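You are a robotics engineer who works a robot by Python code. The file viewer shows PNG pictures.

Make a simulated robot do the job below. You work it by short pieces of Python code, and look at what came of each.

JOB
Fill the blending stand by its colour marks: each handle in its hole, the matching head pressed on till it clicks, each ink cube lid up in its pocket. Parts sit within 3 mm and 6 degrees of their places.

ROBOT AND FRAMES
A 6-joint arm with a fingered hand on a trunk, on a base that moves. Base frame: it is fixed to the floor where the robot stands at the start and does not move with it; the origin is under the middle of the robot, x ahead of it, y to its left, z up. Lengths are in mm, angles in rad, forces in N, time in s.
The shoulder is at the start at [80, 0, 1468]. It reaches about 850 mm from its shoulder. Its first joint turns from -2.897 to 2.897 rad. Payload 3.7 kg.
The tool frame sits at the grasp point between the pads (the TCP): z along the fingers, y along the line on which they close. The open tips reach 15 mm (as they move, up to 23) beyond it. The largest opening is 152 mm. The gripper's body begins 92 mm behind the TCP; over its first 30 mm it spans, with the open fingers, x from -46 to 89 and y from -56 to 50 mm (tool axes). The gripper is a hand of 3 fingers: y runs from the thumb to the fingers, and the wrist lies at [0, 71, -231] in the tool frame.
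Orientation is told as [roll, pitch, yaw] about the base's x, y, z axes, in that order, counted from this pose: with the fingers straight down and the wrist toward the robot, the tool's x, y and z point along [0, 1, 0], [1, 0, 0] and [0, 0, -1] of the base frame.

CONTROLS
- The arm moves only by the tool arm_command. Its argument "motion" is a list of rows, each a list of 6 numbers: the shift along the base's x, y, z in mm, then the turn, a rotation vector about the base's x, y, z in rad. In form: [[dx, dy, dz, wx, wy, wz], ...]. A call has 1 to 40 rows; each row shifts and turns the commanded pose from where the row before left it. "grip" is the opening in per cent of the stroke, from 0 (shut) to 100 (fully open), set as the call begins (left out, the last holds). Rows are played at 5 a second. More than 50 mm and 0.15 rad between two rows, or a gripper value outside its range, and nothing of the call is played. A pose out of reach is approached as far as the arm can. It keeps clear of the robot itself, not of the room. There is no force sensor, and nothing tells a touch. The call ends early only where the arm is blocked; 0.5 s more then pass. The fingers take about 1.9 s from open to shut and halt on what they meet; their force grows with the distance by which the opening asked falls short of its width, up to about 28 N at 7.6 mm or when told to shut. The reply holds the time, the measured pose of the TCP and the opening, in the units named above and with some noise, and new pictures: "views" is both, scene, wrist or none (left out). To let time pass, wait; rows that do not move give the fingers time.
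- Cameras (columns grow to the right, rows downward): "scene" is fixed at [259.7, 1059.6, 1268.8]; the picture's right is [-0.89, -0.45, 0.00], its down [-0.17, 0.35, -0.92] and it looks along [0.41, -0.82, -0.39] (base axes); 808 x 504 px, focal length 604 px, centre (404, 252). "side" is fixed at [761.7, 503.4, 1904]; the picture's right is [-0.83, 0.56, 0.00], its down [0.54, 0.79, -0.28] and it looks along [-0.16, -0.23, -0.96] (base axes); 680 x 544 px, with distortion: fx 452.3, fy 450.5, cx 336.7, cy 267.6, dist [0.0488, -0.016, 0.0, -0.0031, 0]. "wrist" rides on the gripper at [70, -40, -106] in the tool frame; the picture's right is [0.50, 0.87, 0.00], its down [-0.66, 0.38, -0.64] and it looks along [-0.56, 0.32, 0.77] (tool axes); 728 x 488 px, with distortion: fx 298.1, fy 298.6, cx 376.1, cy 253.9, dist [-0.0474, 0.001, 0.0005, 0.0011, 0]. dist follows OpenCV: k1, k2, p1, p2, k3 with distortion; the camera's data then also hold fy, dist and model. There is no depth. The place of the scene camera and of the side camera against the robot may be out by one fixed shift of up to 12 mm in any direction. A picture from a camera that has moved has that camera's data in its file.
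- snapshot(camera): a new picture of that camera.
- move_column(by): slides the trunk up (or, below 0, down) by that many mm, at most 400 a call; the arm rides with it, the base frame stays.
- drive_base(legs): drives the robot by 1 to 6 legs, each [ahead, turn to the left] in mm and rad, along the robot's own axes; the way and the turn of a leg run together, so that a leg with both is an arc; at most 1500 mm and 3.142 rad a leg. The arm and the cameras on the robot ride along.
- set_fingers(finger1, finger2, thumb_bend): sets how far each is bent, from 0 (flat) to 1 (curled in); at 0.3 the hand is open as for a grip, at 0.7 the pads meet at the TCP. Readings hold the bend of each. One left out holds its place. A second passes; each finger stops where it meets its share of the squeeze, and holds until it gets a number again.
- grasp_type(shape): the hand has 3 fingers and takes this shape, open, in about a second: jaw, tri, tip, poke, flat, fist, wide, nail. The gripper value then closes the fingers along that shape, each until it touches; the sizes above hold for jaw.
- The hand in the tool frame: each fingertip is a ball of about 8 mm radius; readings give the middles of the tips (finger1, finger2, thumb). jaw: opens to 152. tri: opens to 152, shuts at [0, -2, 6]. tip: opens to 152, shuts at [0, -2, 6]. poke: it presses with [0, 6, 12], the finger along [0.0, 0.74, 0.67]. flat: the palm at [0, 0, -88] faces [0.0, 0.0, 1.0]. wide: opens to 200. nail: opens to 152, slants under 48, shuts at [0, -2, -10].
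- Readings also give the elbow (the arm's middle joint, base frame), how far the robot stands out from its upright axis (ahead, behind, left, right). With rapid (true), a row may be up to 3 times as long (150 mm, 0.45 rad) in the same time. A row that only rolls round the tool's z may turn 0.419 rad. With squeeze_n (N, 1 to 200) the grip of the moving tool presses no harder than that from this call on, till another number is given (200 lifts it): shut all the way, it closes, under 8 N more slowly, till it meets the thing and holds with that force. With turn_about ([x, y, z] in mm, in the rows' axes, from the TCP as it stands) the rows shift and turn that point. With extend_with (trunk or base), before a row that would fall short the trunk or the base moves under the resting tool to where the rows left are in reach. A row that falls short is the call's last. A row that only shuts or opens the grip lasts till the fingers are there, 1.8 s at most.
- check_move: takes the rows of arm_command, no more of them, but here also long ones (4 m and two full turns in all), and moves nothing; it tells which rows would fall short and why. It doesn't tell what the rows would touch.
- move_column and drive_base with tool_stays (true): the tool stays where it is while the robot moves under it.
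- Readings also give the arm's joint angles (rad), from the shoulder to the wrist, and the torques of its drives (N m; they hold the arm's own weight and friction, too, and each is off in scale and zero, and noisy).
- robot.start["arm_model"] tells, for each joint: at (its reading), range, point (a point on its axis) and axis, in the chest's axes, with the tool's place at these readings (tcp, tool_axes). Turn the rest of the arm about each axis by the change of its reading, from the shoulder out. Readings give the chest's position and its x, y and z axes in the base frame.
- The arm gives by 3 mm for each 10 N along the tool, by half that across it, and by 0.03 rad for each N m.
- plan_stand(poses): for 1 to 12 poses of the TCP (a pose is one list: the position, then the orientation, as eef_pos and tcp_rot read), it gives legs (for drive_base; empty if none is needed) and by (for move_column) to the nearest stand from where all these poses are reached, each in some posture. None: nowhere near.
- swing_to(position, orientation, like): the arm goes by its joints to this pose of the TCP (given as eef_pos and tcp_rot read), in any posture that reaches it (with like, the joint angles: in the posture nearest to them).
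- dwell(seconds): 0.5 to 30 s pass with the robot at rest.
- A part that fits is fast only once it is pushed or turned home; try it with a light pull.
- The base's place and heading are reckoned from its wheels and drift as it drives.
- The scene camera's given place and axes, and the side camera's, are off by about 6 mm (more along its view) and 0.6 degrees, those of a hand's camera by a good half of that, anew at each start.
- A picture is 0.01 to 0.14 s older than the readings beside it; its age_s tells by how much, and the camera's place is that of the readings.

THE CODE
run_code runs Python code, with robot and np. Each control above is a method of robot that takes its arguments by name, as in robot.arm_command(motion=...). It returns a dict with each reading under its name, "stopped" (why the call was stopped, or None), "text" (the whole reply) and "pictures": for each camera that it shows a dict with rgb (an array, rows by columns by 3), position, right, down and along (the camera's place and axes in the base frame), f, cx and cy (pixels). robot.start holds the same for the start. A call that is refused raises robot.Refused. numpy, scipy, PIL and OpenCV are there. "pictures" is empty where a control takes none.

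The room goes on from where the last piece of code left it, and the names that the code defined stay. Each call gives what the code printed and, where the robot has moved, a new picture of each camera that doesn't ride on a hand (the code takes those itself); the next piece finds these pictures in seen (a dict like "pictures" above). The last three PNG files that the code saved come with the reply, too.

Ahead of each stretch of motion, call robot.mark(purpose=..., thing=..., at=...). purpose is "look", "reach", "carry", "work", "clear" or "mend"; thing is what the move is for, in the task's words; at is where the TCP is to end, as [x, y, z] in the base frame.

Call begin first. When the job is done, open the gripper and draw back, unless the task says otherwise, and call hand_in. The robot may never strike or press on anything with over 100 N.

Request:
begin()

```text
The code runs in /workdir/runs/start0.
time: 0.0
eef_pos: [329.9, -0.8, 798.2]
tcp_rot: [0.0, -0.001, 0.0]
finger_gap: 151.8
shape: jaw
bend: [0.3, 0.3, 0.3]
fingertips: [[73.3, 42.1, 6.0], [-73.2, 42.2, 5.4], [-0.5, -83.8, 6.0]]
joint angles: [0.0, 0.127, 0.0, 1.166, 0.0, -1.991, 0.0]
joint torques: [0.43, 6.82, -0.04, 3.37, -0.01, -0.6, -0.04]
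elbow: [160.7, 0.3, 1135.0]
trunk travel left (down, up): [-829.0, 11.0]
robot x, y, heading: [-1.9, -2.9, 0.002]
stands out: [451.0, 268.0, 304.0, 304.0]
chest position: [0.2, -0.2, 1467.0]
chest axes: [[1.0, 0.0, 0.0], [0.0, 1.0, 0.0], [0.0, 0.0, 1.0]]
at 0 s; pictures: scene, side
```

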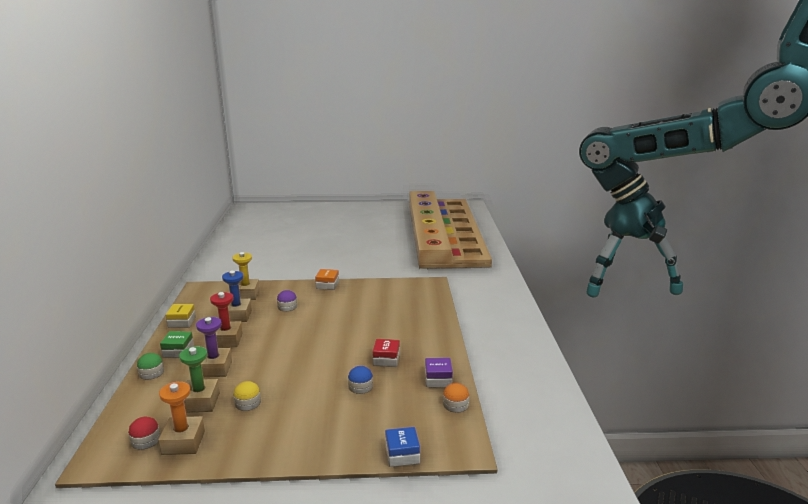

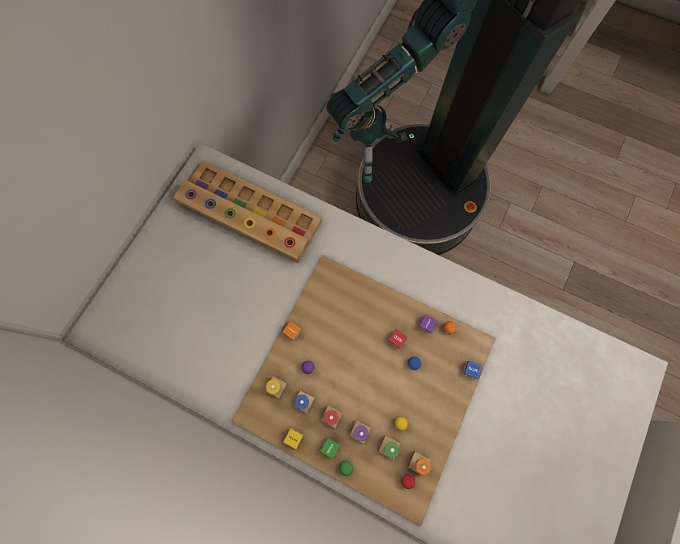

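```python
import cv2, json
from PIL import Image
s=robot.start
print(s.keys())
for k,v in s.items():
    if k not in('pictures','text'): print(k,v)
print(s['text'])
for k,p in s['pictures'].items():
    print(k,{a:b for a,b in p.items() if a!='rgb'})
def save(img,name,sc=1,box=None):
    if box is not None:
        x0,y0,x1,y1=box; img=img[y0:y1,x0:x1]
    if sc!=1: img=cv2.resize(img,None,fx=sc,fy=sc,interpolation=cv2.INTER_CUBIC)
    Image.fromarray(np.ascontiguousarray(img).astype(np.uint8)).save(name)
P0=s['pictures']
save(P0['scene']['rgb'],'a.png',3,(40,230,510,500))
save(P0['side']['rgb'],'b.png',4,(220,250,510,530))
save(P0['side']['rgb'],'c.png',7,(160,140,340,280))
```

```text
dict_keys(['stopped', 'text', 'time', 'eef_pos', 'tcp_rot', 'finger_gap', 'shape', 'bend', 'fingertips', 'joint angles', 'joint torques', 'elbow', 'trunk travel left (down, up)', 'robot x, y, heading', 'stands out', 'chest position', 'chest axes', 'pictures', 'arm_model'])
stopped None
time 0.0
eef_pos [329.9, -0.8, 798.2]
tcp_rot [0.0, -0.001, 0.0]
finger_gap 151.8
shape jaw
bend [0.3, 0.3, 0.3]
fingertips [[73.3, 42.1, 6.0], [-73.2, 42.2, 5.4], [-0.5, -83.8, 6.0]]
joint angles [0.0, 0.127, 0.0, 1.166, 0.0, -1.991, 0.0]
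joint torques [0.43, 6.82, -0.04, 3.37, -0.01, -0.6, -0.04]
elbow [160.7, 0.3, 1135.0]
trunk travel left (down, up) [-829.0, 11.0]
robot x, y, heading [-1.9, -2.9, 0.002]
stands out [451.0, 268.0, 304.0, 304.0]
chest position [0.2, -0.2, 1467.0]
chest axes [[1.0, 0.0, 0.0], [0.0, 1.0, 0.0], [0.0, 0.0, 1.0]]
arm_model {'at': [0.0007, 0.12758, 0.0, 1.1664, 0.0, -1.9916, -0.00035], 'range': [[-2.86234, 2.86234], [-1.15192, 2.16421], [0.0, 0.0], [0.03491, 2.56563], [-2.86234, 2.86234], [-2.00713, 0.95993], [-3.00197, 3.00197]], 'point': [[80.0, 0.0, 98.3], [80.0, 0.0, 0.1], [93.0, 0.0, -101.5], [158.2, -0.1, -334.0], [229.2, -0.1, -390.6], [400.3, -0.2, -439.3], [355.4, -0.2, -492.9]], 'axis': [[0.0, 0.0, -1.0], [-0.0007, -1.0, 0.0], [0.0, 0.0, 0.0], [-0.0007, -1.0, 0.0], [0.9619, -0.0007, -0.2733], [-0.0007, -1.0, 0.0], [-0.6424, 0.0004, -0.7663]], 'slides': [False, False, False, False, False, False, False], 'tcp': [329.7, -0.2, -669.9], 'tool_axes': [[0.0004, 1.0, 0.0002], [1.0, -0.0004, 0.0004], [0.0004, 0.0002, -1.0]]}
time: 0.0
eef_pos: [329.9, -0.8, 798.2]
tcp_rot: [0.0, -0.001, 0.0]
finger_gap: 151.8
shape: jaw
bend: [0.3, 0.3, 0.3]
fingertips: [[73.3, 42.1, 6.0], [-73.2, 42.2, 5.4], [-0.5, -83.8, 6.0]]
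joint angles: [0.0, 0.127, 0.0, 1.166, 0.0, -1.991, 0.0]
joint torques: [0.43, 6.82, -0.04, 3.37, -0.01, -0.6, -0.04]
elbow: [160.7, 0.3, 1135.0]
trunk travel left (down, up): [-829.0, 11.0]
robot x, y, heading: [-1.9, -2.9, 0.002]
stands out: [451.0, 268.0, 304.0, 304.0]
chest position: [0.2, -0.2, 1467.0]
chest axes: [[1.0, 0.0, 0.0], [0.0, 1.0, 0.0], [0.0, 0.0, 1.0]]
scene {'position': array([ 259.7, 1059.6, 1268.8]), 'right': array([-0.8936, -0.449 ,  0.    ]), 'down': array([-0.174 ,  0.3463, -0.9218]), 'along': array([ 0.4139, -0.8237, -0.3876]), 'f': 604.4, 'cx': 404.0, 'cy': 252.0, 'age_s': 0.09}
wrist {'position': array([290.1,  69.6, 903.7]), 'right': array([ 8.660e-01,  4.999e-01, -4.000e-04]), 'down': array([ 0.3827, -0.6625,  0.644 ]), 'along': array([ 0.3216, -0.5579, -0.7651]), 'f': 298.1, 'cx': 376.1, 'cy': 253.9, 'fy': 298.6, 'dist': array([-0.0474,  0.001 ,  0.0005,  0.0011,  0.    ]), 'model': 'radial', 'age_s': 0.019}
side {'position': array([ 761.7,  503.4, 1904. ]), 'right': array([-0.827 ,  0.5622,  0.    ]), 'down': array([ 0.5401,  0.7945, -0.2776]), 'along': array([-0.1561, -0.2296, -0.9607]), 'f': 452.3, 'cx': 336.7, 'cy': 267.6, 'fy': 450.5, 'dist': array([ 0.0488, -0.016 ,  0.    , -0.0031,  0.    ]), 'model': 'radial', 'age_s': 0.08}
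at 0 s; pictures: a.png, b.png, c.png
```

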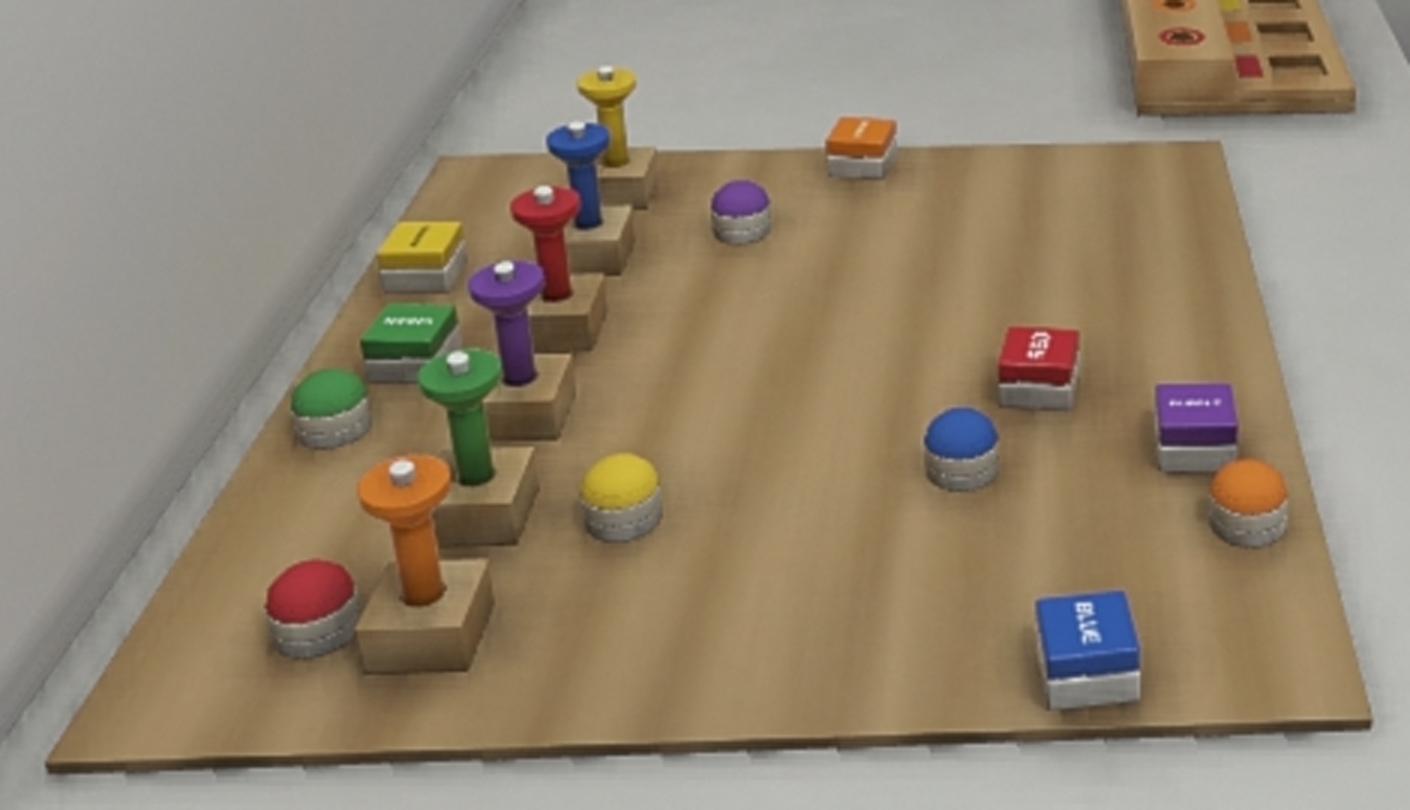

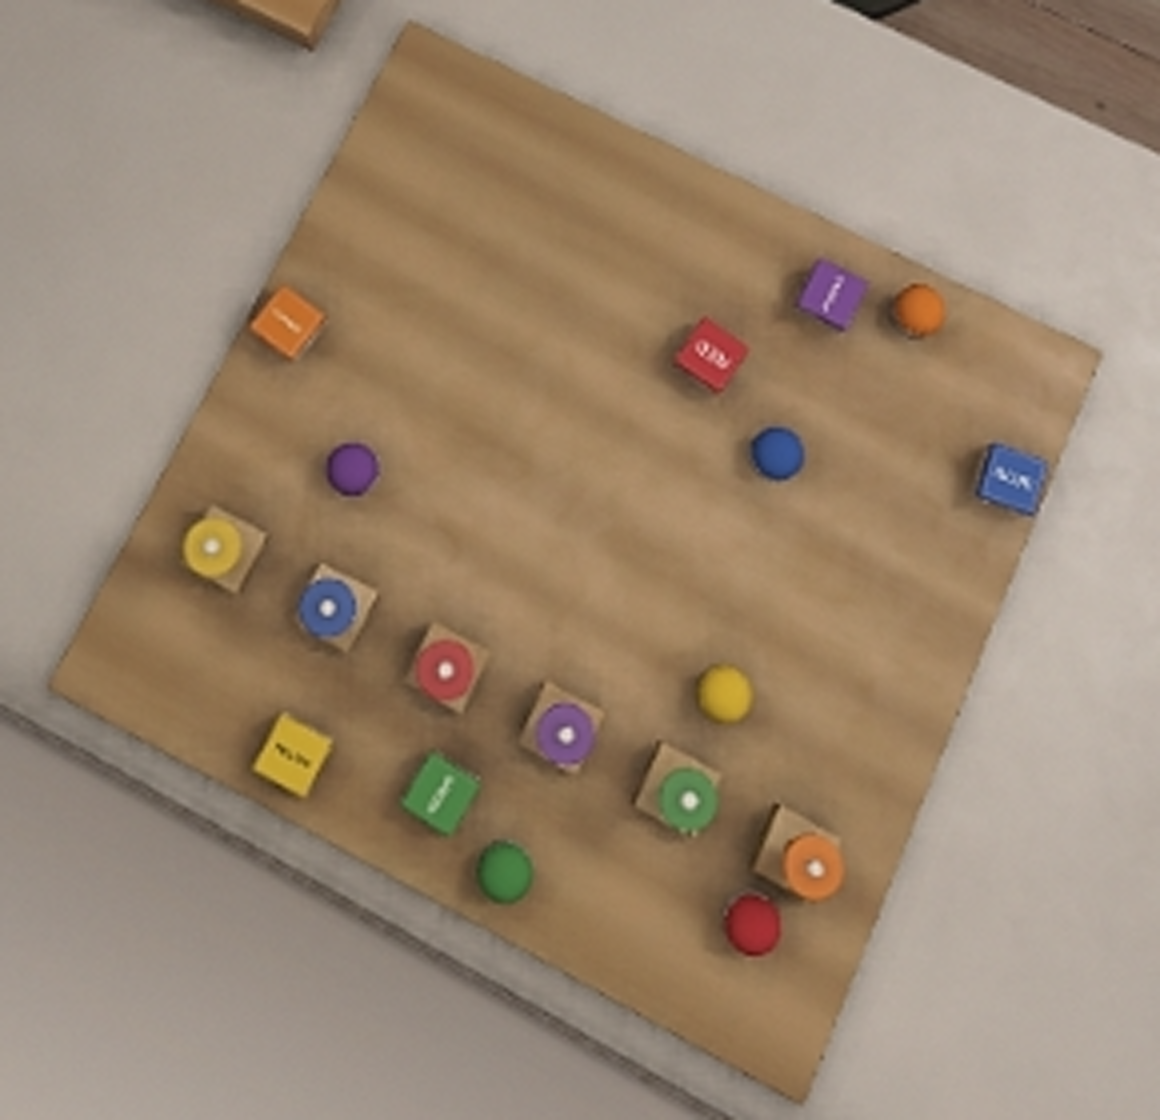

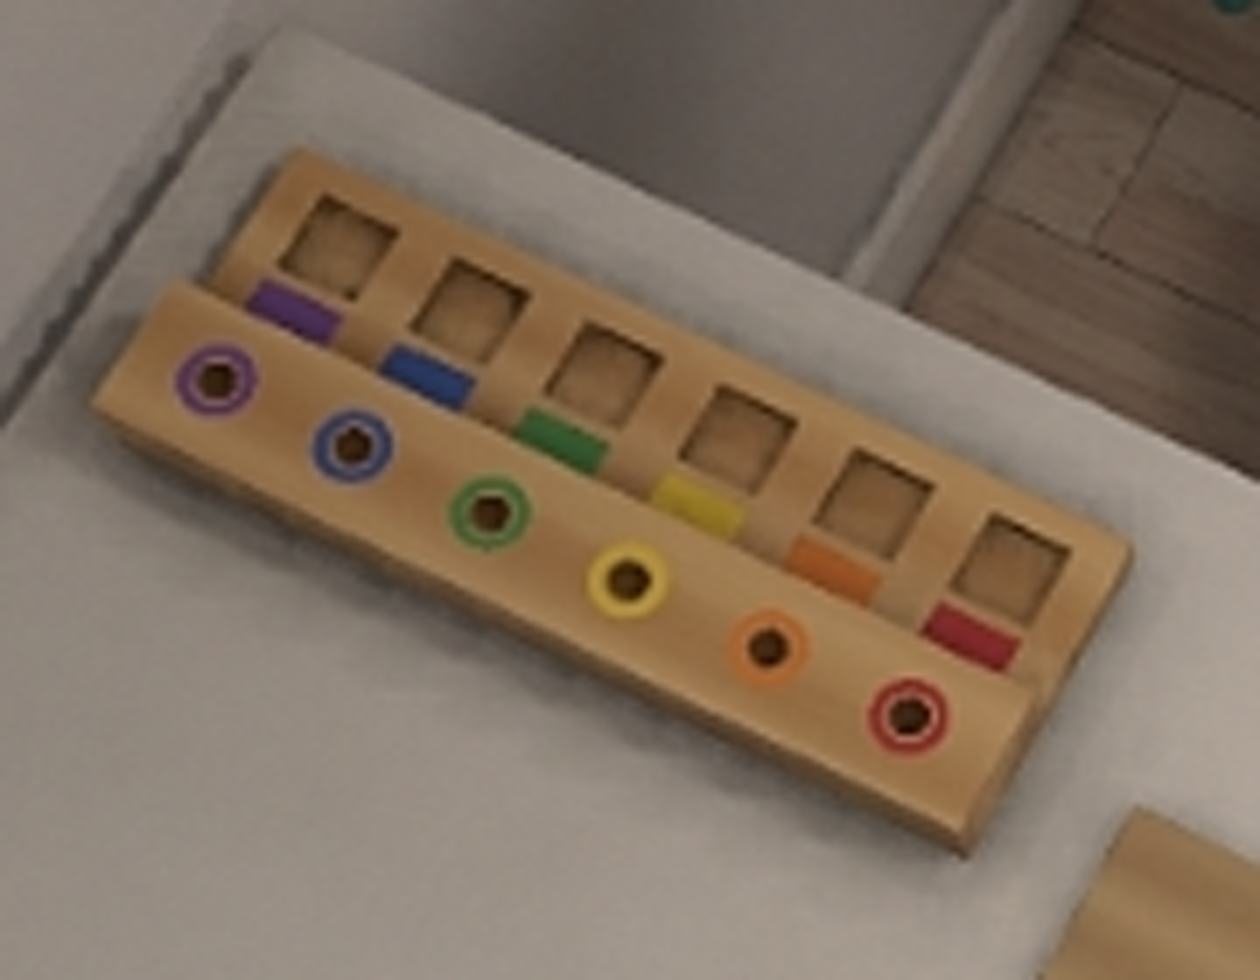

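```python
save(P0['wrist']['rgb'],'a.png',2)
save(P0['scene']['rgb'],'b.png',8,(390,180,510,280))
save(P0['scene']['rgb'],'c.png',5,(550,100,720,310))
```

```text
at 0 s; pictures: a.png, b.png, c.png
```

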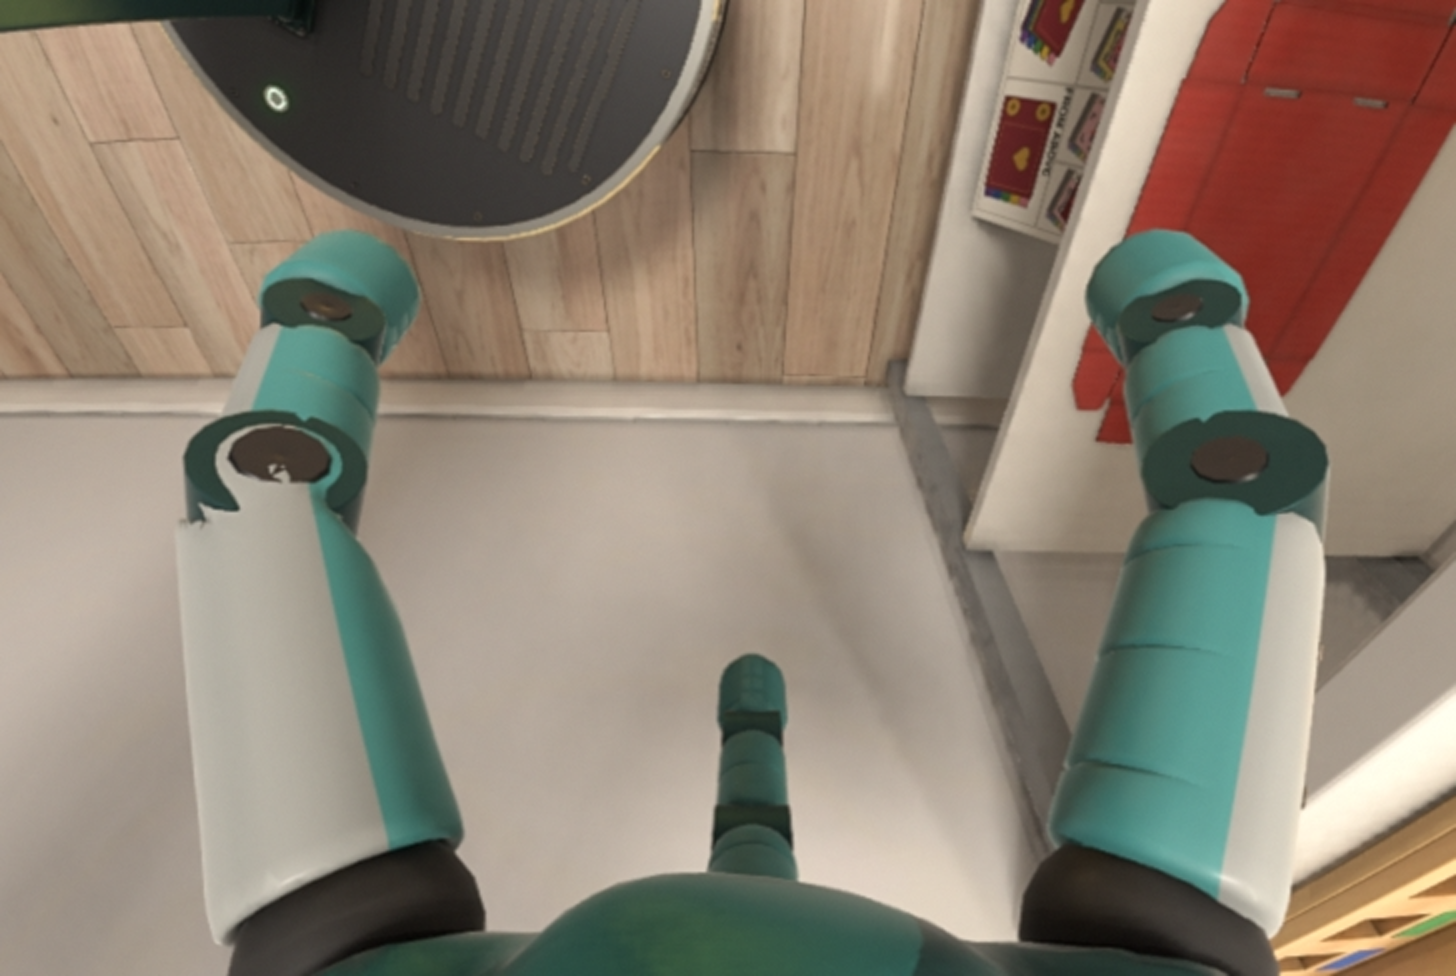

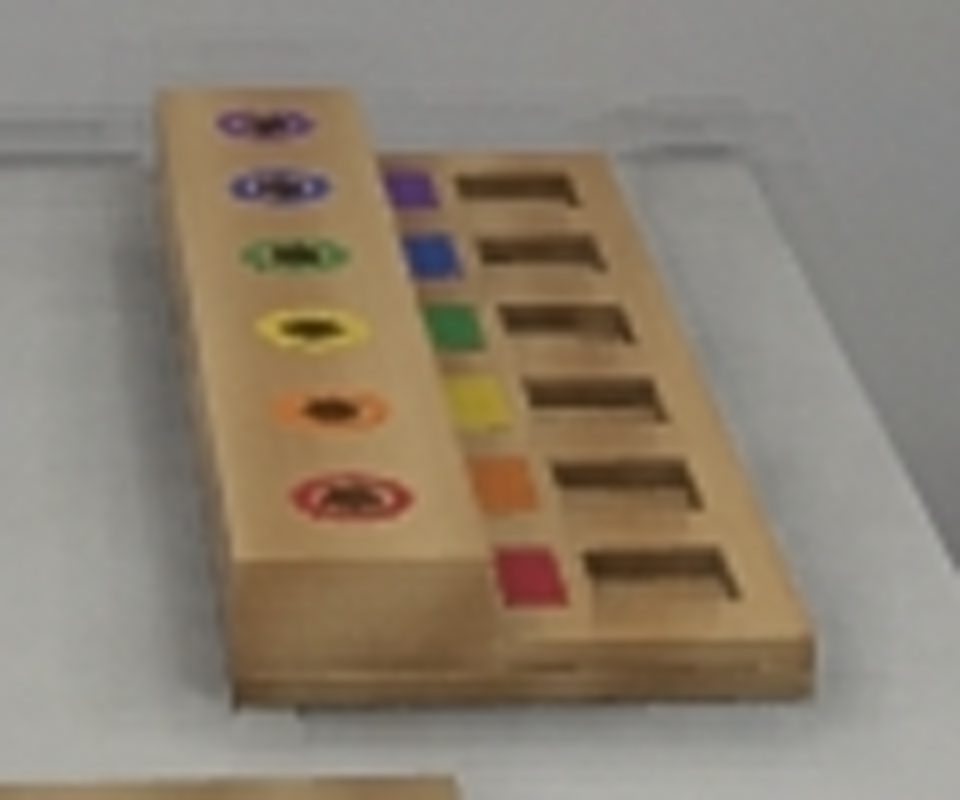

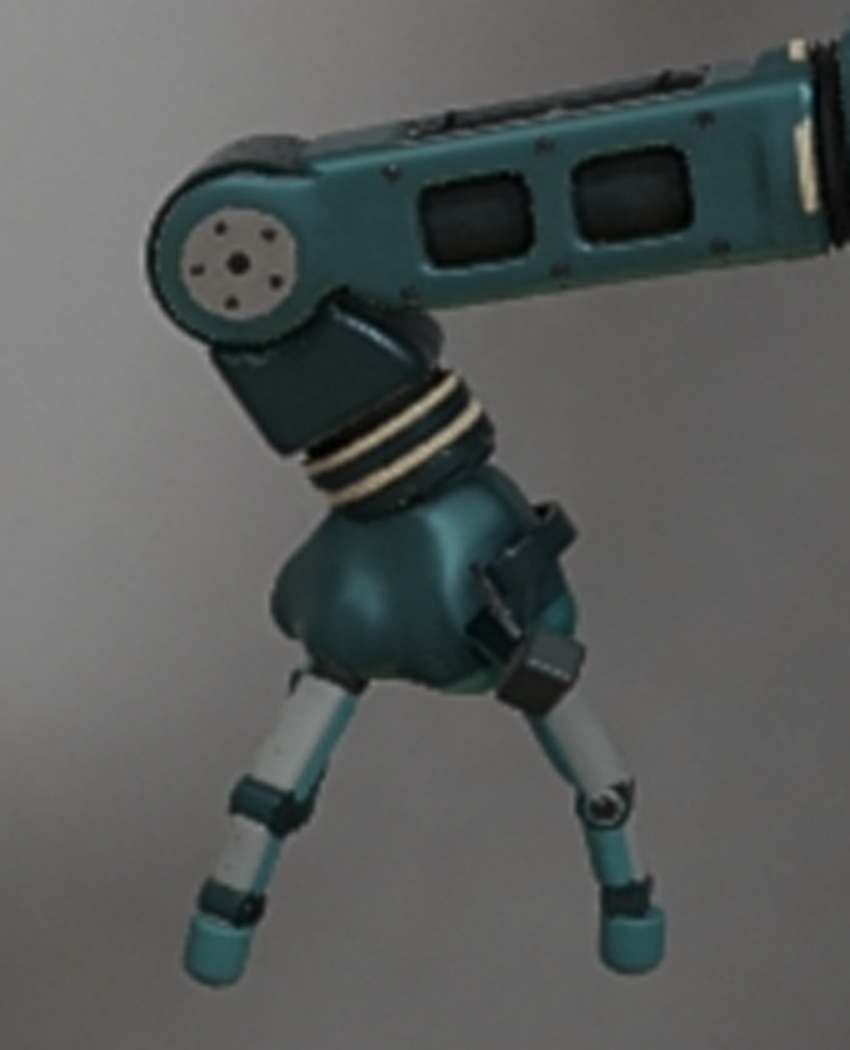

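```python
from scipy.spatial.transform import Rotation as Rot
from scipy.optimize import least_squares
def camK(p):
    K=np.array([[p['f'],0,p['cx']],[0,p.get('fy',p['f']),p['cy']],[0,0,1.]])
    d=np.array(p.get('dist',np.zeros(5)),float)
    return K,d
def camR(p): return np.array([p['right'],p['down'],p['along']],float)
def ray(p,uv):
    K,d=camK(p)
    n=cv2.undistortPointsIter(np.array([[uv]],float),K,d,None,None,(3,50,1e-9))[0,0]
    v=camR(p).T@np.array([n[0],n[1],1.]); return np.array(p['position'],float),v/np.linalg.norm(v)
def proj(p,X):
    K,d=camK(p); X=np.atleast_2d(np.array(X,float))
    Xc=(X-np.array(p['position']))@camR(p).T
    x=Xc[:,0]/Xc[:,2]; y=Xc[:,1]/Xc[:,2]; r2=x*x+y*y
    k=1+d[0]*r2+d[1]*r2*r2+d[4]*r2**3
    xd=x*k+2*d[2]*x*y+d[3]*(r2+2*x*x); yd=y*k+d[2]*(r2+2*y*y)+2*d[3]*x*y
    return np.stack([K[0,0]*xd+K[0,2],K[1,1]*yd+K[1,2]],1)
def onz(p,uv,z):
    o,v=ray(p,uv); return o+v*(z-o[2])/v[2]
def tri(obs):
    A=np.zeros((3,3));b=np.zeros(3);rs=[]
    for p,uv in obs:
        o,v=ray(p,uv);M=np.eye(3)-np.outer(v,v);A+=M;b+=M@o;rs.append((o,M))
    X=np.linalg.solve(A,b); return X,[round(float(np.linalg.norm(M@(X-o))),1) for o,M in rs]
np.set_printoptions(precision=2,suppress=True,linewidth=160)
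def un(x,y,sc,x0,y0): return ((x+.5)/sc-.5+x0,(y+.5)/sc-.5+y0)
sa=lambda x,y:un(x,y,3,40,230)
sb=lambda x,y:un(x,y,4,220,250)
sc_=lambda x,y:un(x,y,7,160,140)
sd=lambda x,y:un(x,y,8,390,180)
C={'pin_y':(sa(605,71),sb(211,546)),'pin_b':(sa(576,127),sb(327,608)),'pin_r':(sa(543,192),sb(445,669)),'pin_p':(sa(504,268),sb(566,735)),'pin_g':(sa(458,358),sb(689,800)),'pin_o':(sa(402,468),sb(815,868)),
'brd1':(sa(1221,142),sb(410,20)),'brd2':(sa(1371,719),sb(1102,353)),'brd3':(sa(47,765),sb(805,1103)),'brd4':(sa(441,156),sb(50,686)),
'cube_o':(sa(862,130),sb(288,322)),'cube_r':(sa(1040,344),sb(712,354)),'cube_p':(sa(1196,403),sb(833,294)),'cube_b':(sa(1087,622),sb(1013,479)),'cube_y':(sa(420,237),sb(293,755)),'cube_g':(sa(409,321),sb(441,793)),
'head_p':(sa(741,198),sb(352,468)),'head_b':(sa(961,433),sb(778,453)),'head_o':(sa(1249,487),sb(919,309)),'head_y':(sa(620,481),sb(725,693)),'head_g':(sa(330,394),sb(505,872)),'head_r':(sa(310,591),sb(753,925)),
'hole_p':(sd(266,124),sc_(217,380)),'hole_b':(sd(281,187),sc_(352,446)),'hole_g':(sd(295,255),sc_(490,512)),'hole_y':(sd(312,329),sc_(628,580)),'hole_o':(sd(331,410),sc_(768,648)),'hole_r':(sd(352,497),sc_(909,716)),
'pk_p':(sd(517,190),sc_(339,247)),'pk_r':(sd(661,574),sc_(1010,568)),
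'st_fl':(sd(811,637),sc_(1133,548)),'st_bl':(sd(232,558),sc_(967,826)),'st_br':(sd(157,91),sc_(91,403)),'st_fr':(sd(608,153),sc_(300,147)),
'tab':((483,199),un(287,25,7,160,140)),
}
T0={}
for k,(a,b) in C.items():
    X,e=tri([(P0['scene'],a),(P0['side'],b)]);T0[k]=X;print(k,X,e)
```

```text
pin_y [862.31 408.17 908.43] [3.1, 3.1]
pin_b [828.31 469.01 908.94] [2.6, 2.6]
pin_r [794.03 529.09 909.27] [2.6, 2.6]
pin_p [759.87 590.2  910.12] [1.8, 1.8]
pin_g [725.63 650.38 910.88] [1.5, 1.5]
pin_o [691.51 710.89 911.4 ] [1.0, 1.0]
brd1 [604.05 203.55 838.12] [5.2, 5.2]
brd2 [383.73 600.56 841.97] [4.2, 4.2]
brd3 [757.86 810.47 839.96] [0.0, 0.0]
brd4 [981.63 414.65 837.35] [2.9, 2.9]
cube_o [765.35 322.31 860.25] [3.5, 3.5]
cube_r [574.92 474.65 862.81] [3.6, 3.6]
cube_p [497.22 486.07 863.2 ] [4.0, 4.0]
cube_b [476.99 624.78 864.35] [3.1, 3.1]
cube_y [886.76 520.01 860.17] [1.9, 1.9]
cube_g [831.51 580.53 861.12] [1.8, 1.8]
head_p [779.47 411.57 856.47] [2.9, 2.9]
head_b [575.76 540.27 857.48] [3.1, 3.1]
head_o [459.94 520.74 857.17] [4.1, 4.1]
head_y [676.05 626.19 857.13] [2.2, 2.2]
head_g [824.89 631.81 855.46] [1.1, 1.1]
head_r [731.08 725.54 856.96] [0.7, 0.7]
hole_p [ 790.21 -100.98  870.23] [5.9, 5.9]
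hole_b [763.62 -52.93 869.98] [5.6, 5.6]
hole_g [736.79  -4.12 870.2 ] [5.9, 5.9]
hole_y [710.12  44.48 870.15] [5.7, 5.7]
hole_o [683.2   93.1  870.12] [5.5, 5.5]
hole_r [656.3  141.59 870.45] [5.4, 5.4]
pk_p [ 728.36 -134.1   850.84] [6.2, 6.2]
pk_r [594.78 107.8  851.07] [5.8, 5.8]
st_fl [553.8  125.39 850.4 ] [5.3, 5.3]
st_bl [662.63 187.55 871.93] [6.7, 6.7]
st_br [ 831.32 -117.68  869.51] [6.3, 6.3]
st_fr [ 719.18 -178.15  850.15] [5.6, 5.6]
tab [ 696.93 -234.28  836.59] [5.6, 5.6]
at 0 s; pictures: none, as the robot has not moved
```

```python
d=T0['hole_r']-T0['hole_p']; TH=np.arctan2(d[1],d[0])-np.pi/2; print(np.degrees(TH))
U=np.array([np.cos(TH),np.sin(TH),0]);V=np.array([-np.sin(TH),np.cos(TH),0]);Z=np.array([0,0,1.])
def uvz(X): X=np.array(X,float); return np.array([X@U,X@V,X[2]])
def xyz(w): return w[0]*U+w[1]*V+w[2]*Z
for k in T0: print(k,uvz(T0[k]))
W=P0['wrist']
def onv(p,uv,v0):
    o,r=ray(p,uv); return o+r*(v0-o@V)/(r@V)
for nm,px in [('floor corner',(445,190)),('skirt',(200,191)),('skirt',(20,188)),('floor edge',(452,183)),('floor edge',(478,10))]:
    print(nm,uvz(onz(W,px,0)))
for nm,px in [('white panel corner',(484,274)),('p2',(640,278)),('grey',(525,435)),('grey',(487,280)),('w',(453,197)),('tabletop',(652,405))]:
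    print(nm,uvz(onv(W,px,-545)))
S=P0['side']
for px in [(197,143),(668,362),(63,342),(430,544),(615,544)]: print(px,uvz(onz(S,px,835)))
for px in [(358,187),(491,190),(425,243),(425,126),(457,192),(424,153),(481,165)]: print(px,onz(S,px,280),onz(S,px,200))
save(S['rgb'],'a.png',4,(300,0,560,280))
save(W['rgb'],'b.png',3,(400,0,728,488))
```

```text
28.900959036187647
pin_y [952.18 -59.42 908.43]
pin_b [951.82  10.28 908.94]
pin_r [950.84  79.45 909.27]
pin_p [950.47 149.45 910.12]
pin_g [949.58 218.68 910.88]
pin_o [948.96 288.15 911.4 ]
brd1 [ 627.19 -113.74  838.12]
brd2 [626.18 340.31 841.97]
brd3 [1055.17  343.26  839.96]
brd4 [1059.77 -111.41  837.35]
cube_o [825.8  -87.73 860.25]
cube_r [732.71 137.68 862.81]
cube_p [670.21 185.23 863.2 ]
cube_b [719.54 316.44 864.35]
cube_y [1027.64   26.68  860.17]
cube_g [1008.52  106.36  861.12]
head_p [881.3  -16.41 856.47]
head_b [765.16 194.72 857.48]
head_o [654.33 233.59 857.17]
head_y [894.49 221.47 857.13]
head_g [1027.51  154.45  855.46]
head_r [990.68 281.85 856.96]
hole_p [ 642.99 -470.31  870.23]
hole_b [ 642.93 -415.39  869.98]
hole_g [ 643.03 -359.69  870.2 ]
hole_y [ 643.17 -304.26  870.15]
hole_o [ 643.11 -248.69  870.12]
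hole_r [ 642.99 -193.23  870.45]
pk_p [ 572.83 -469.41  850.84]
pk_r [ 572.81 -193.08  851.07]
st_fl [ 545.43 -157.87  850.4 ]
st_bl [ 670.75 -156.05  871.93]
st_br [ 670.91 -504.79  869.51]
st_fr [ 543.51 -503.55  850.15]
tab [ 496.9  -541.92  836.59]
floor corner [ 528.33 -554.24   -0.  ]
skirt [-307.41 -570.01    0.  ]
skirt [-985.98 -554.39    0.  ]
floor edge [ 547.39 -527.96    0.  ]
floor edge [531.31 -69.72   0.  ]
white panel corner [ 542.36 -545.    415.61]
p2 [ 916.4  -545.    423.36]
grey [ 511.62 -545.    751.44]
grey [ 543.83 -545.    434.83]
w [ 541.11 -545.     63.36]
tabletop [ 736.69 -545.    714.  ]
(197, 143) [ 494.19 -552.11  835.  ]
(668, 362) [492.67 710.28 835.  ]
(63, 342) [1079.14 -547.56  835.  ]
(430, 544) [1078.22  374.85  835.  ]
(615, 544) [903.65 711.11 835.  ]
(358, 187) [ 241.97 -111.65  280.  ] [ 216.37 -141.94  200.  ]
(491, 190) [-180.76  192.75  280.  ] [-227.18  177.45  200.  ]
(425, 243) [165.72 223.09 280.  ] [136.36 209.28 200.  ]
(425, 126) [-141.41 -181.63  280.  ] [-185.9  -215.38  200.  ]
(457, 192) [-66.09 124.56 280.  ] [-106.87  105.9   200.  ]
(424, 153) [-63.33 -85.19 280.  ] [-103.97 -114.18  200.  ]
(481, 165) [-217.58   85.71  280.  ] [-265.82   65.14  200.  ]
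at 0 s; pictures: a.png, b.png
```

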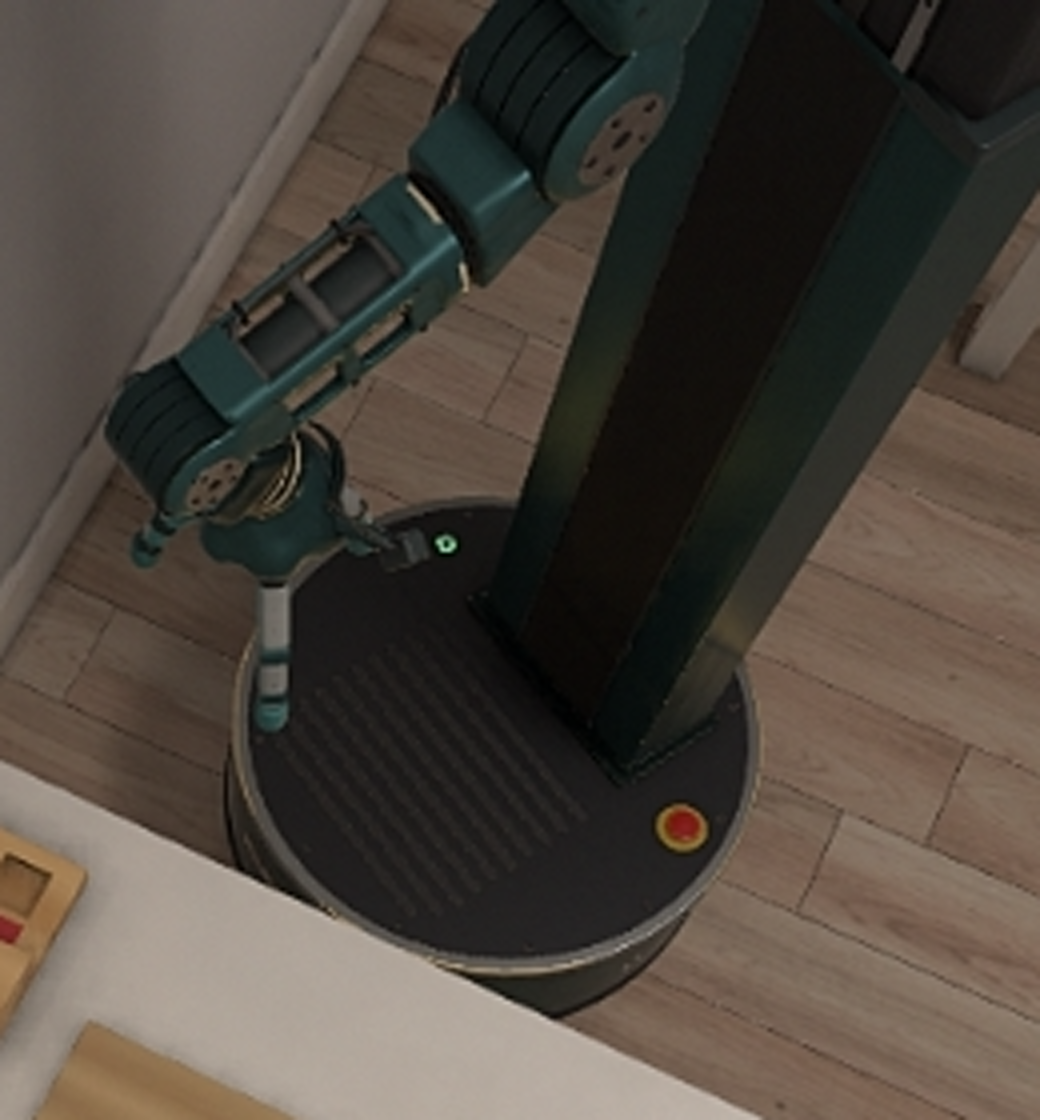

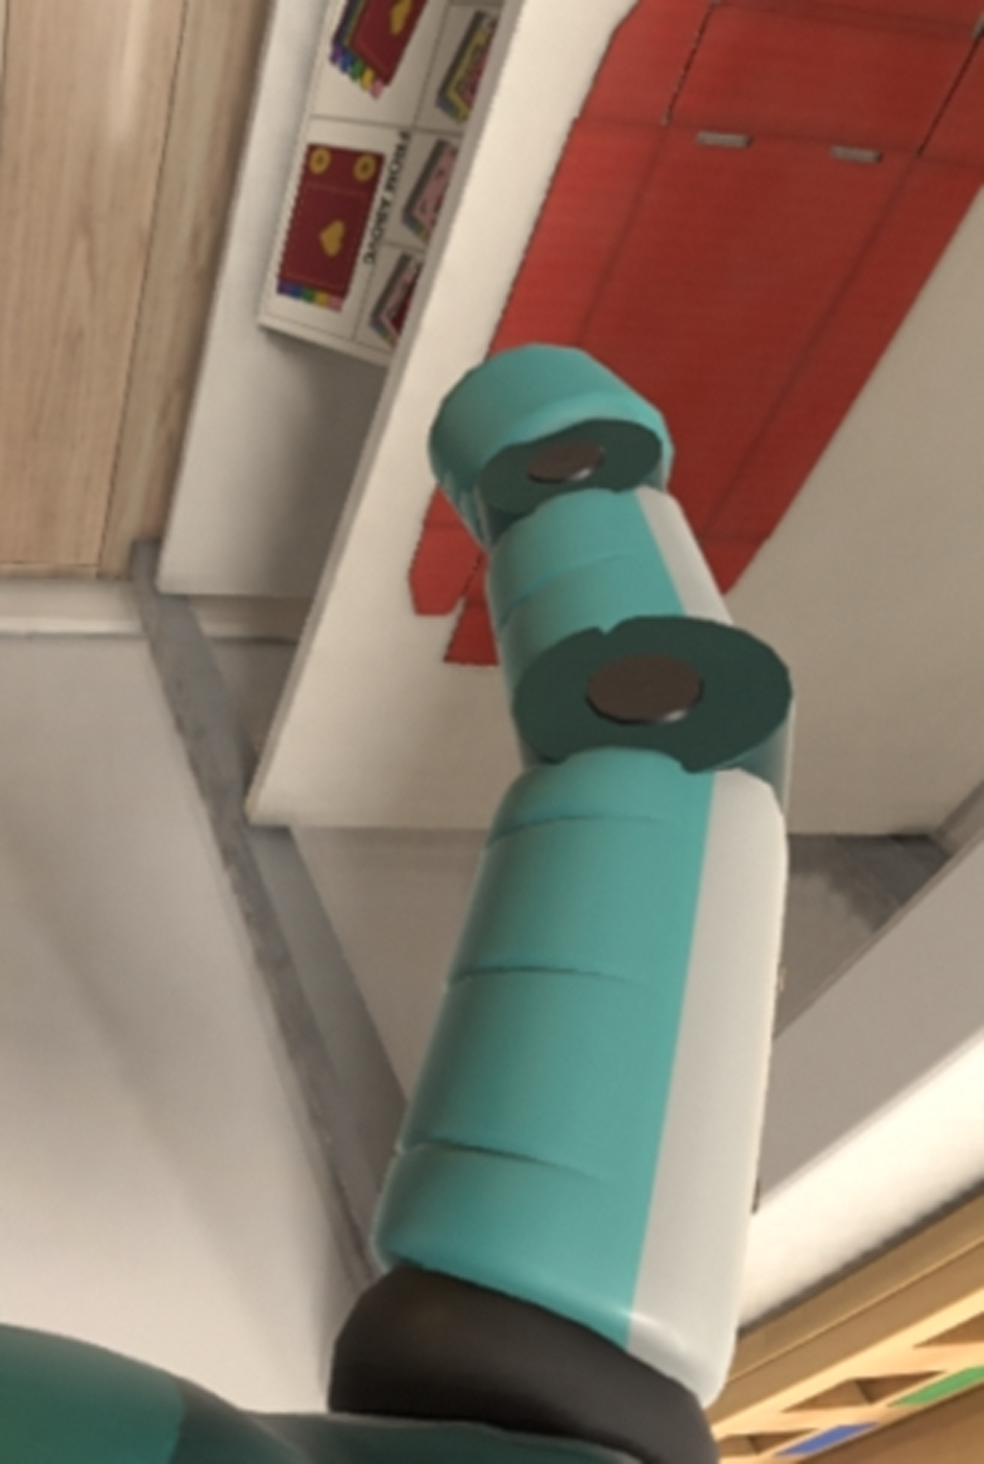

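```python
R0=np.array([[0,1,0],[1,0,0],[0,0,-1.]]).T
def rpy2R(r): return Rot.from_euler('xyz',r).as_matrix()@R0
def R2rpy(R): return Rot.from_matrix(R@R0.T).as_euler('xyz')
def Rz(a): return Rot.from_rotvec([0,0,a]).as_matrix()
def toolR(yaw,tilt=0,tdir=0):
    # yaw: base yaw (rad); tilt: fingers lean toward horizontal direction tdir (base angle)
    ax=np.array([np.sin(tdir),-np.cos(tdir),0])
    return Rot.from_rotvec(ax*tilt).as_matrix()@Rz(yaw)@R0
def pose(X,R): return [float(a) for a in X]+[float(a) for a in R2rpy(R)]
for nm,w,t in [('gh',(1028,154,862),0),('gh',(1028,154,862),8),('gh',(1028,154,862),13),('gh',(1028,154,862),18),('gh',(1028,154,862),25),('hr',(951,79,915),0)]:
    try:
        r=robot.plan_stand(poses=[pose(xyz(w),toolR(TH+np.radians(170),np.radians(t),TH))]); print(nm,t,r['text'])
    except Exception as e: print(e)
img=cv2.resize(S['rgb'],None,fx=4,fy=4,interpolation=cv2.INTER_CUBIC)
a=np.linspace(0,2*np.pi,90)
for rr,z,c in [(268,280,(255,0,0)),(268,30,(0,255,0)),(304,30,(0,0,255))]:
    for q in proj(S,np.stack([rr*np.cos(a),rr*np.sin(a),z+0*a],1)): cv2.circle(img,tuple(((q+.5)*4-.5).round().astype(int).tolist()),2,c,-1)
save(img,'a.png',1,(1300,400,2100,1100))
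save(W['rgb'],'b.png',8,(420,160,520,300))
```

```text
gh 0 legs: None
by: None
gh 8 legs: None
by: None
gh 13 legs: None
by: None
gh 18 legs: None
by: None
gh 25 legs: None
by: None
hr 0 legs: None
by: None
at 0 s; pictures: scene, side, a.png, b.png
```

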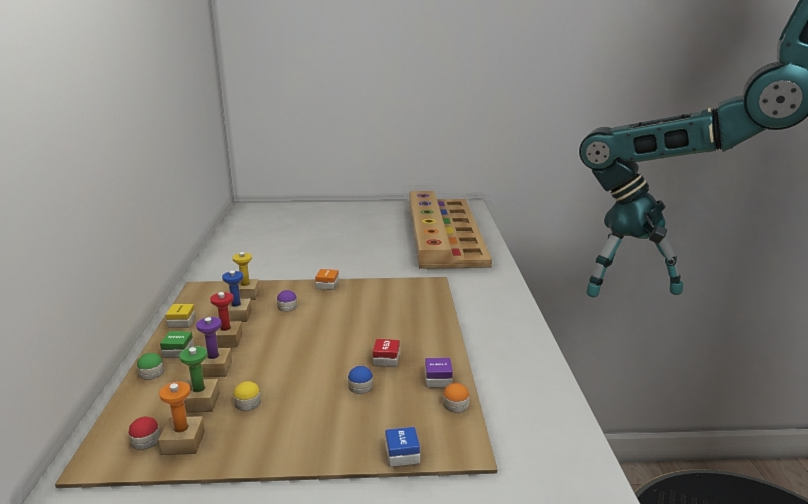

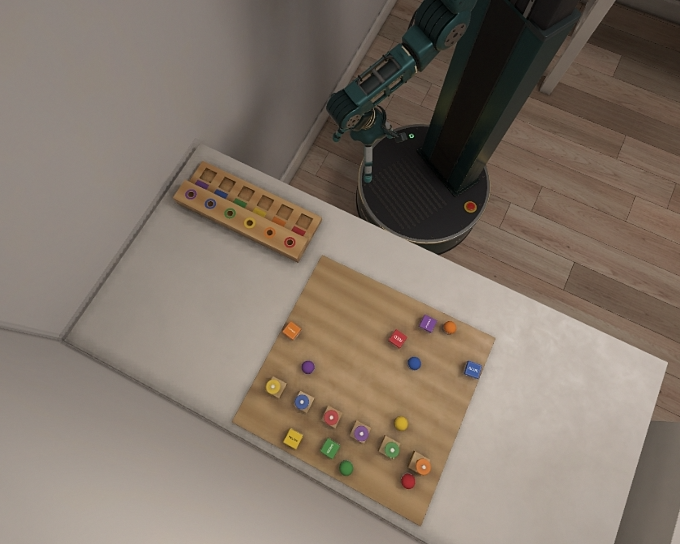

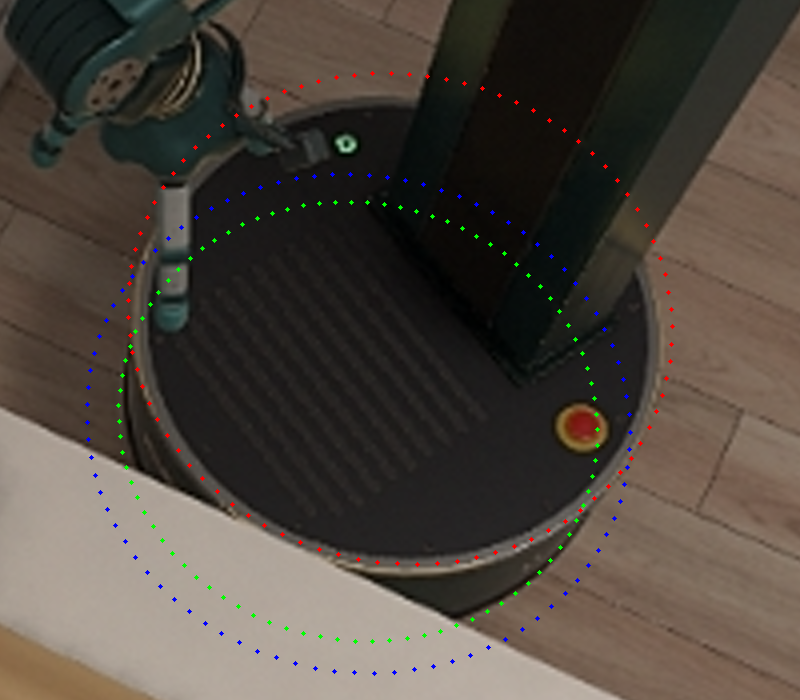

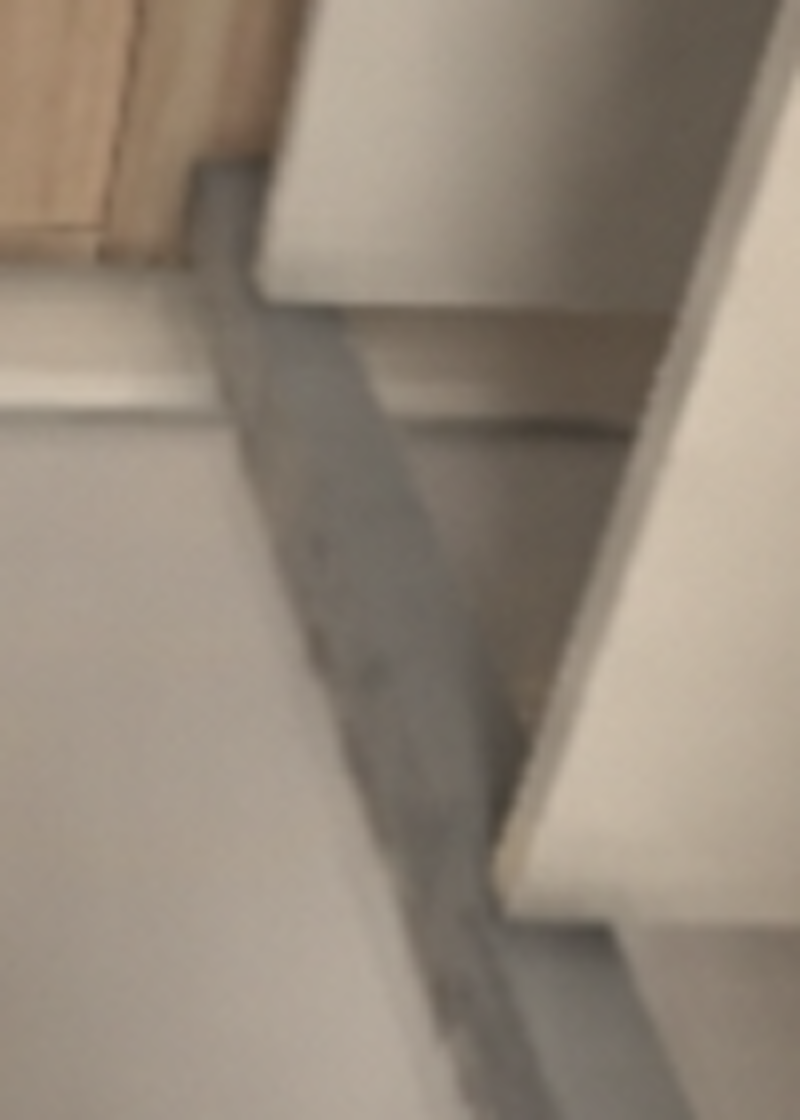

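```python
se=lambda x,y:un(x,y,8,420,160)
f=uvz(onz(W,se(197,160),0));print('leg foot',f)
print('low shelf',uvz(onv(W,se(258,300),f[1])),'mid shelf',uvz(onv(W,se(505,920),f[1])), 'leg up',uvz(onv(W,se(548,1110),f[1])),uvz(onv(W,se(690,1110),f[1])))
AM=s['arm_model']; AT=np.array(AM['at']); AP=np.array(AM['point']); AA=np.array(AM['axis'],float); RNG=np.array(AM['range'])
for i in range(7):
    if i!=2: AA[i]/=np.linalg.norm(AA[i])
TC0=np.array(AM['tcp']); TA0=np.array(AM['tool_axes']).T
def fk(q):
    R=np.eye(3);t=np.zeros(3);pts=[]
    for i in range(7):
        pts.append(R@AP[i]+t)
        if i==2: continue
        Ri=Rot.from_rotvec(AA[i]*(q[i]-AT[i])).as_matrix()
        t=t+R@(AP[i]-Ri@AP[i]);R=R@Ri
    return R@TC0+t,R@TA0,pts
WR=TA0.T@(AP[5]-TC0); print('wrist in tool',WR, 'flange axis',TA0.T@AA[6])
L1=np.linalg.norm(AP[3]-AP[1]);L2=np.linalg.norm(AP[5]-AP[3]);print(L1,L2)
a1=np.arctan2(AP[3][0]-AP[1][0],-(AP[3][2]-AP[1][2]));a2=np.arctan2(AP[5][0]-AP[3][0],-(AP[5][2]-AP[3][2]))
def ikc(X,R,flip=False):
    # chest frame
    w=X+R@WR-AP[1]; D=np.linalg.norm(w)
    if D>L1+L2: return None
    q=np.zeros(7); q[0]=-np.arctan2(w[1],w[0]); h=np.hypot(w[0],w[1])
    b=np.arccos(np.clip((D*D-L1*L1-L2*L2)/(2*L1*L2),-1,1)); g=np.arctan2(h,-w[2])-np.arctan2(L2*np.sin(b),L1+L2*np.cos(b))
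    q[1]=AT[1]+g-a1; q[3]=AT[3]+b-(a2-a1)
    R3=Rot.from_rotvec(AA[0]*(q[0]-AT[0])).as_matrix()@Rot.from_rotvec(AA[1]*(q[1]-AT[1]+q[3]-AT[3])).as_matrix()
    M=R3.T@R@TA0.T
    ex=AA[4];ey=AA[5]-ex*(ex@AA[5]);ey/=np.linalg.norm(ey);B=np.stack([ex,ey,np.cross(ex,ey)],1)
    M2=B.T@M@Rot.from_rotvec(AA[5]*AT[5]).as_matrix()@B
    e=Rot.from_matrix(M2).as_euler('XYX')
    if not flip: e=np.array([e[0]+np.pi,-e[1],e[2]+np.pi])
    e=(e+np.pi)%(2*np.pi)-np.pi
    q[4:]=e; return q
print(ikc(TC0,TA0))
qt=np.array([.3,.9,0,.8,.5,-1.,2.]);X,R,_=fk(qt);print(ikc(X,R))
for w,yw in [((951,79,915),150),((951,79,915),120),((900,79,915),150),((850,79,915),150),((800,79,915),150),((800,79,915),90),((750,79,915),90),((880,79,915),150),((920,79,915),150)]:
    r=robot.plan_stand(poses=[pose(xyz(w),toolR(TH+np.radians(yw)))]); print(w,yw,r['text'].replace('\n',' '))
```

```text
leg foot [ 519.4  -516.28    0.  ]
low shelf [ 521.79 -516.28  115.71] mid shelf [ 523.31 -516.28  447.49] leg up [ 515.7  -516.28  514.55] [ 551.43 -516.28  514.17]
wrist in tool [   0.07   70.69 -230.57] flange axis [-0.   -0.64  0.77]
343.1298005128672 264.0085415284892
[ 0.    0.13  0.    1.17  0.   -1.99  0.  ]
[ 0.3  0.9  0.   0.8  0.5 -1.   2. ]
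(951, 79, 915) 150 legs: None by: None
(951, 79, 915) 120 legs: None by: None
(900, 79, 915) 150 legs: [[0.0, 0.321], [237.2, 0.0], [0.0, -0.059]] by: -300.0
(850, 79, 915) 150 legs: [[0.0, 0.321], [237.2, 0.0], [0.0, -0.059]] by: -300.0
(800, 79, 915) 150 legs: [[0.0, 0.785], [212.1, 0.0], [0.0, -0.785]] by: -200.0
(800, 79, 915) 90 legs: [[0.0, 1.326], [309.2, 0.0], [0.0, -1.326]] by: -200.0
(750, 79, 915) 90 legs: [[0.0, 1.326], [309.2, 0.0], [0.0, -1.326]] by: -200.0
(880, 79, 915) 150 legs: [[0.0, 0.321], [237.2, 0.0], [0.0, -0.059]] by: -300.0
(920, 79, 915) 150 legs: [[0.0, 0.321], [237.2, 0.0], [0.0, -0.059]] by: -300.0
at 0 s; pictures: scene, side
```

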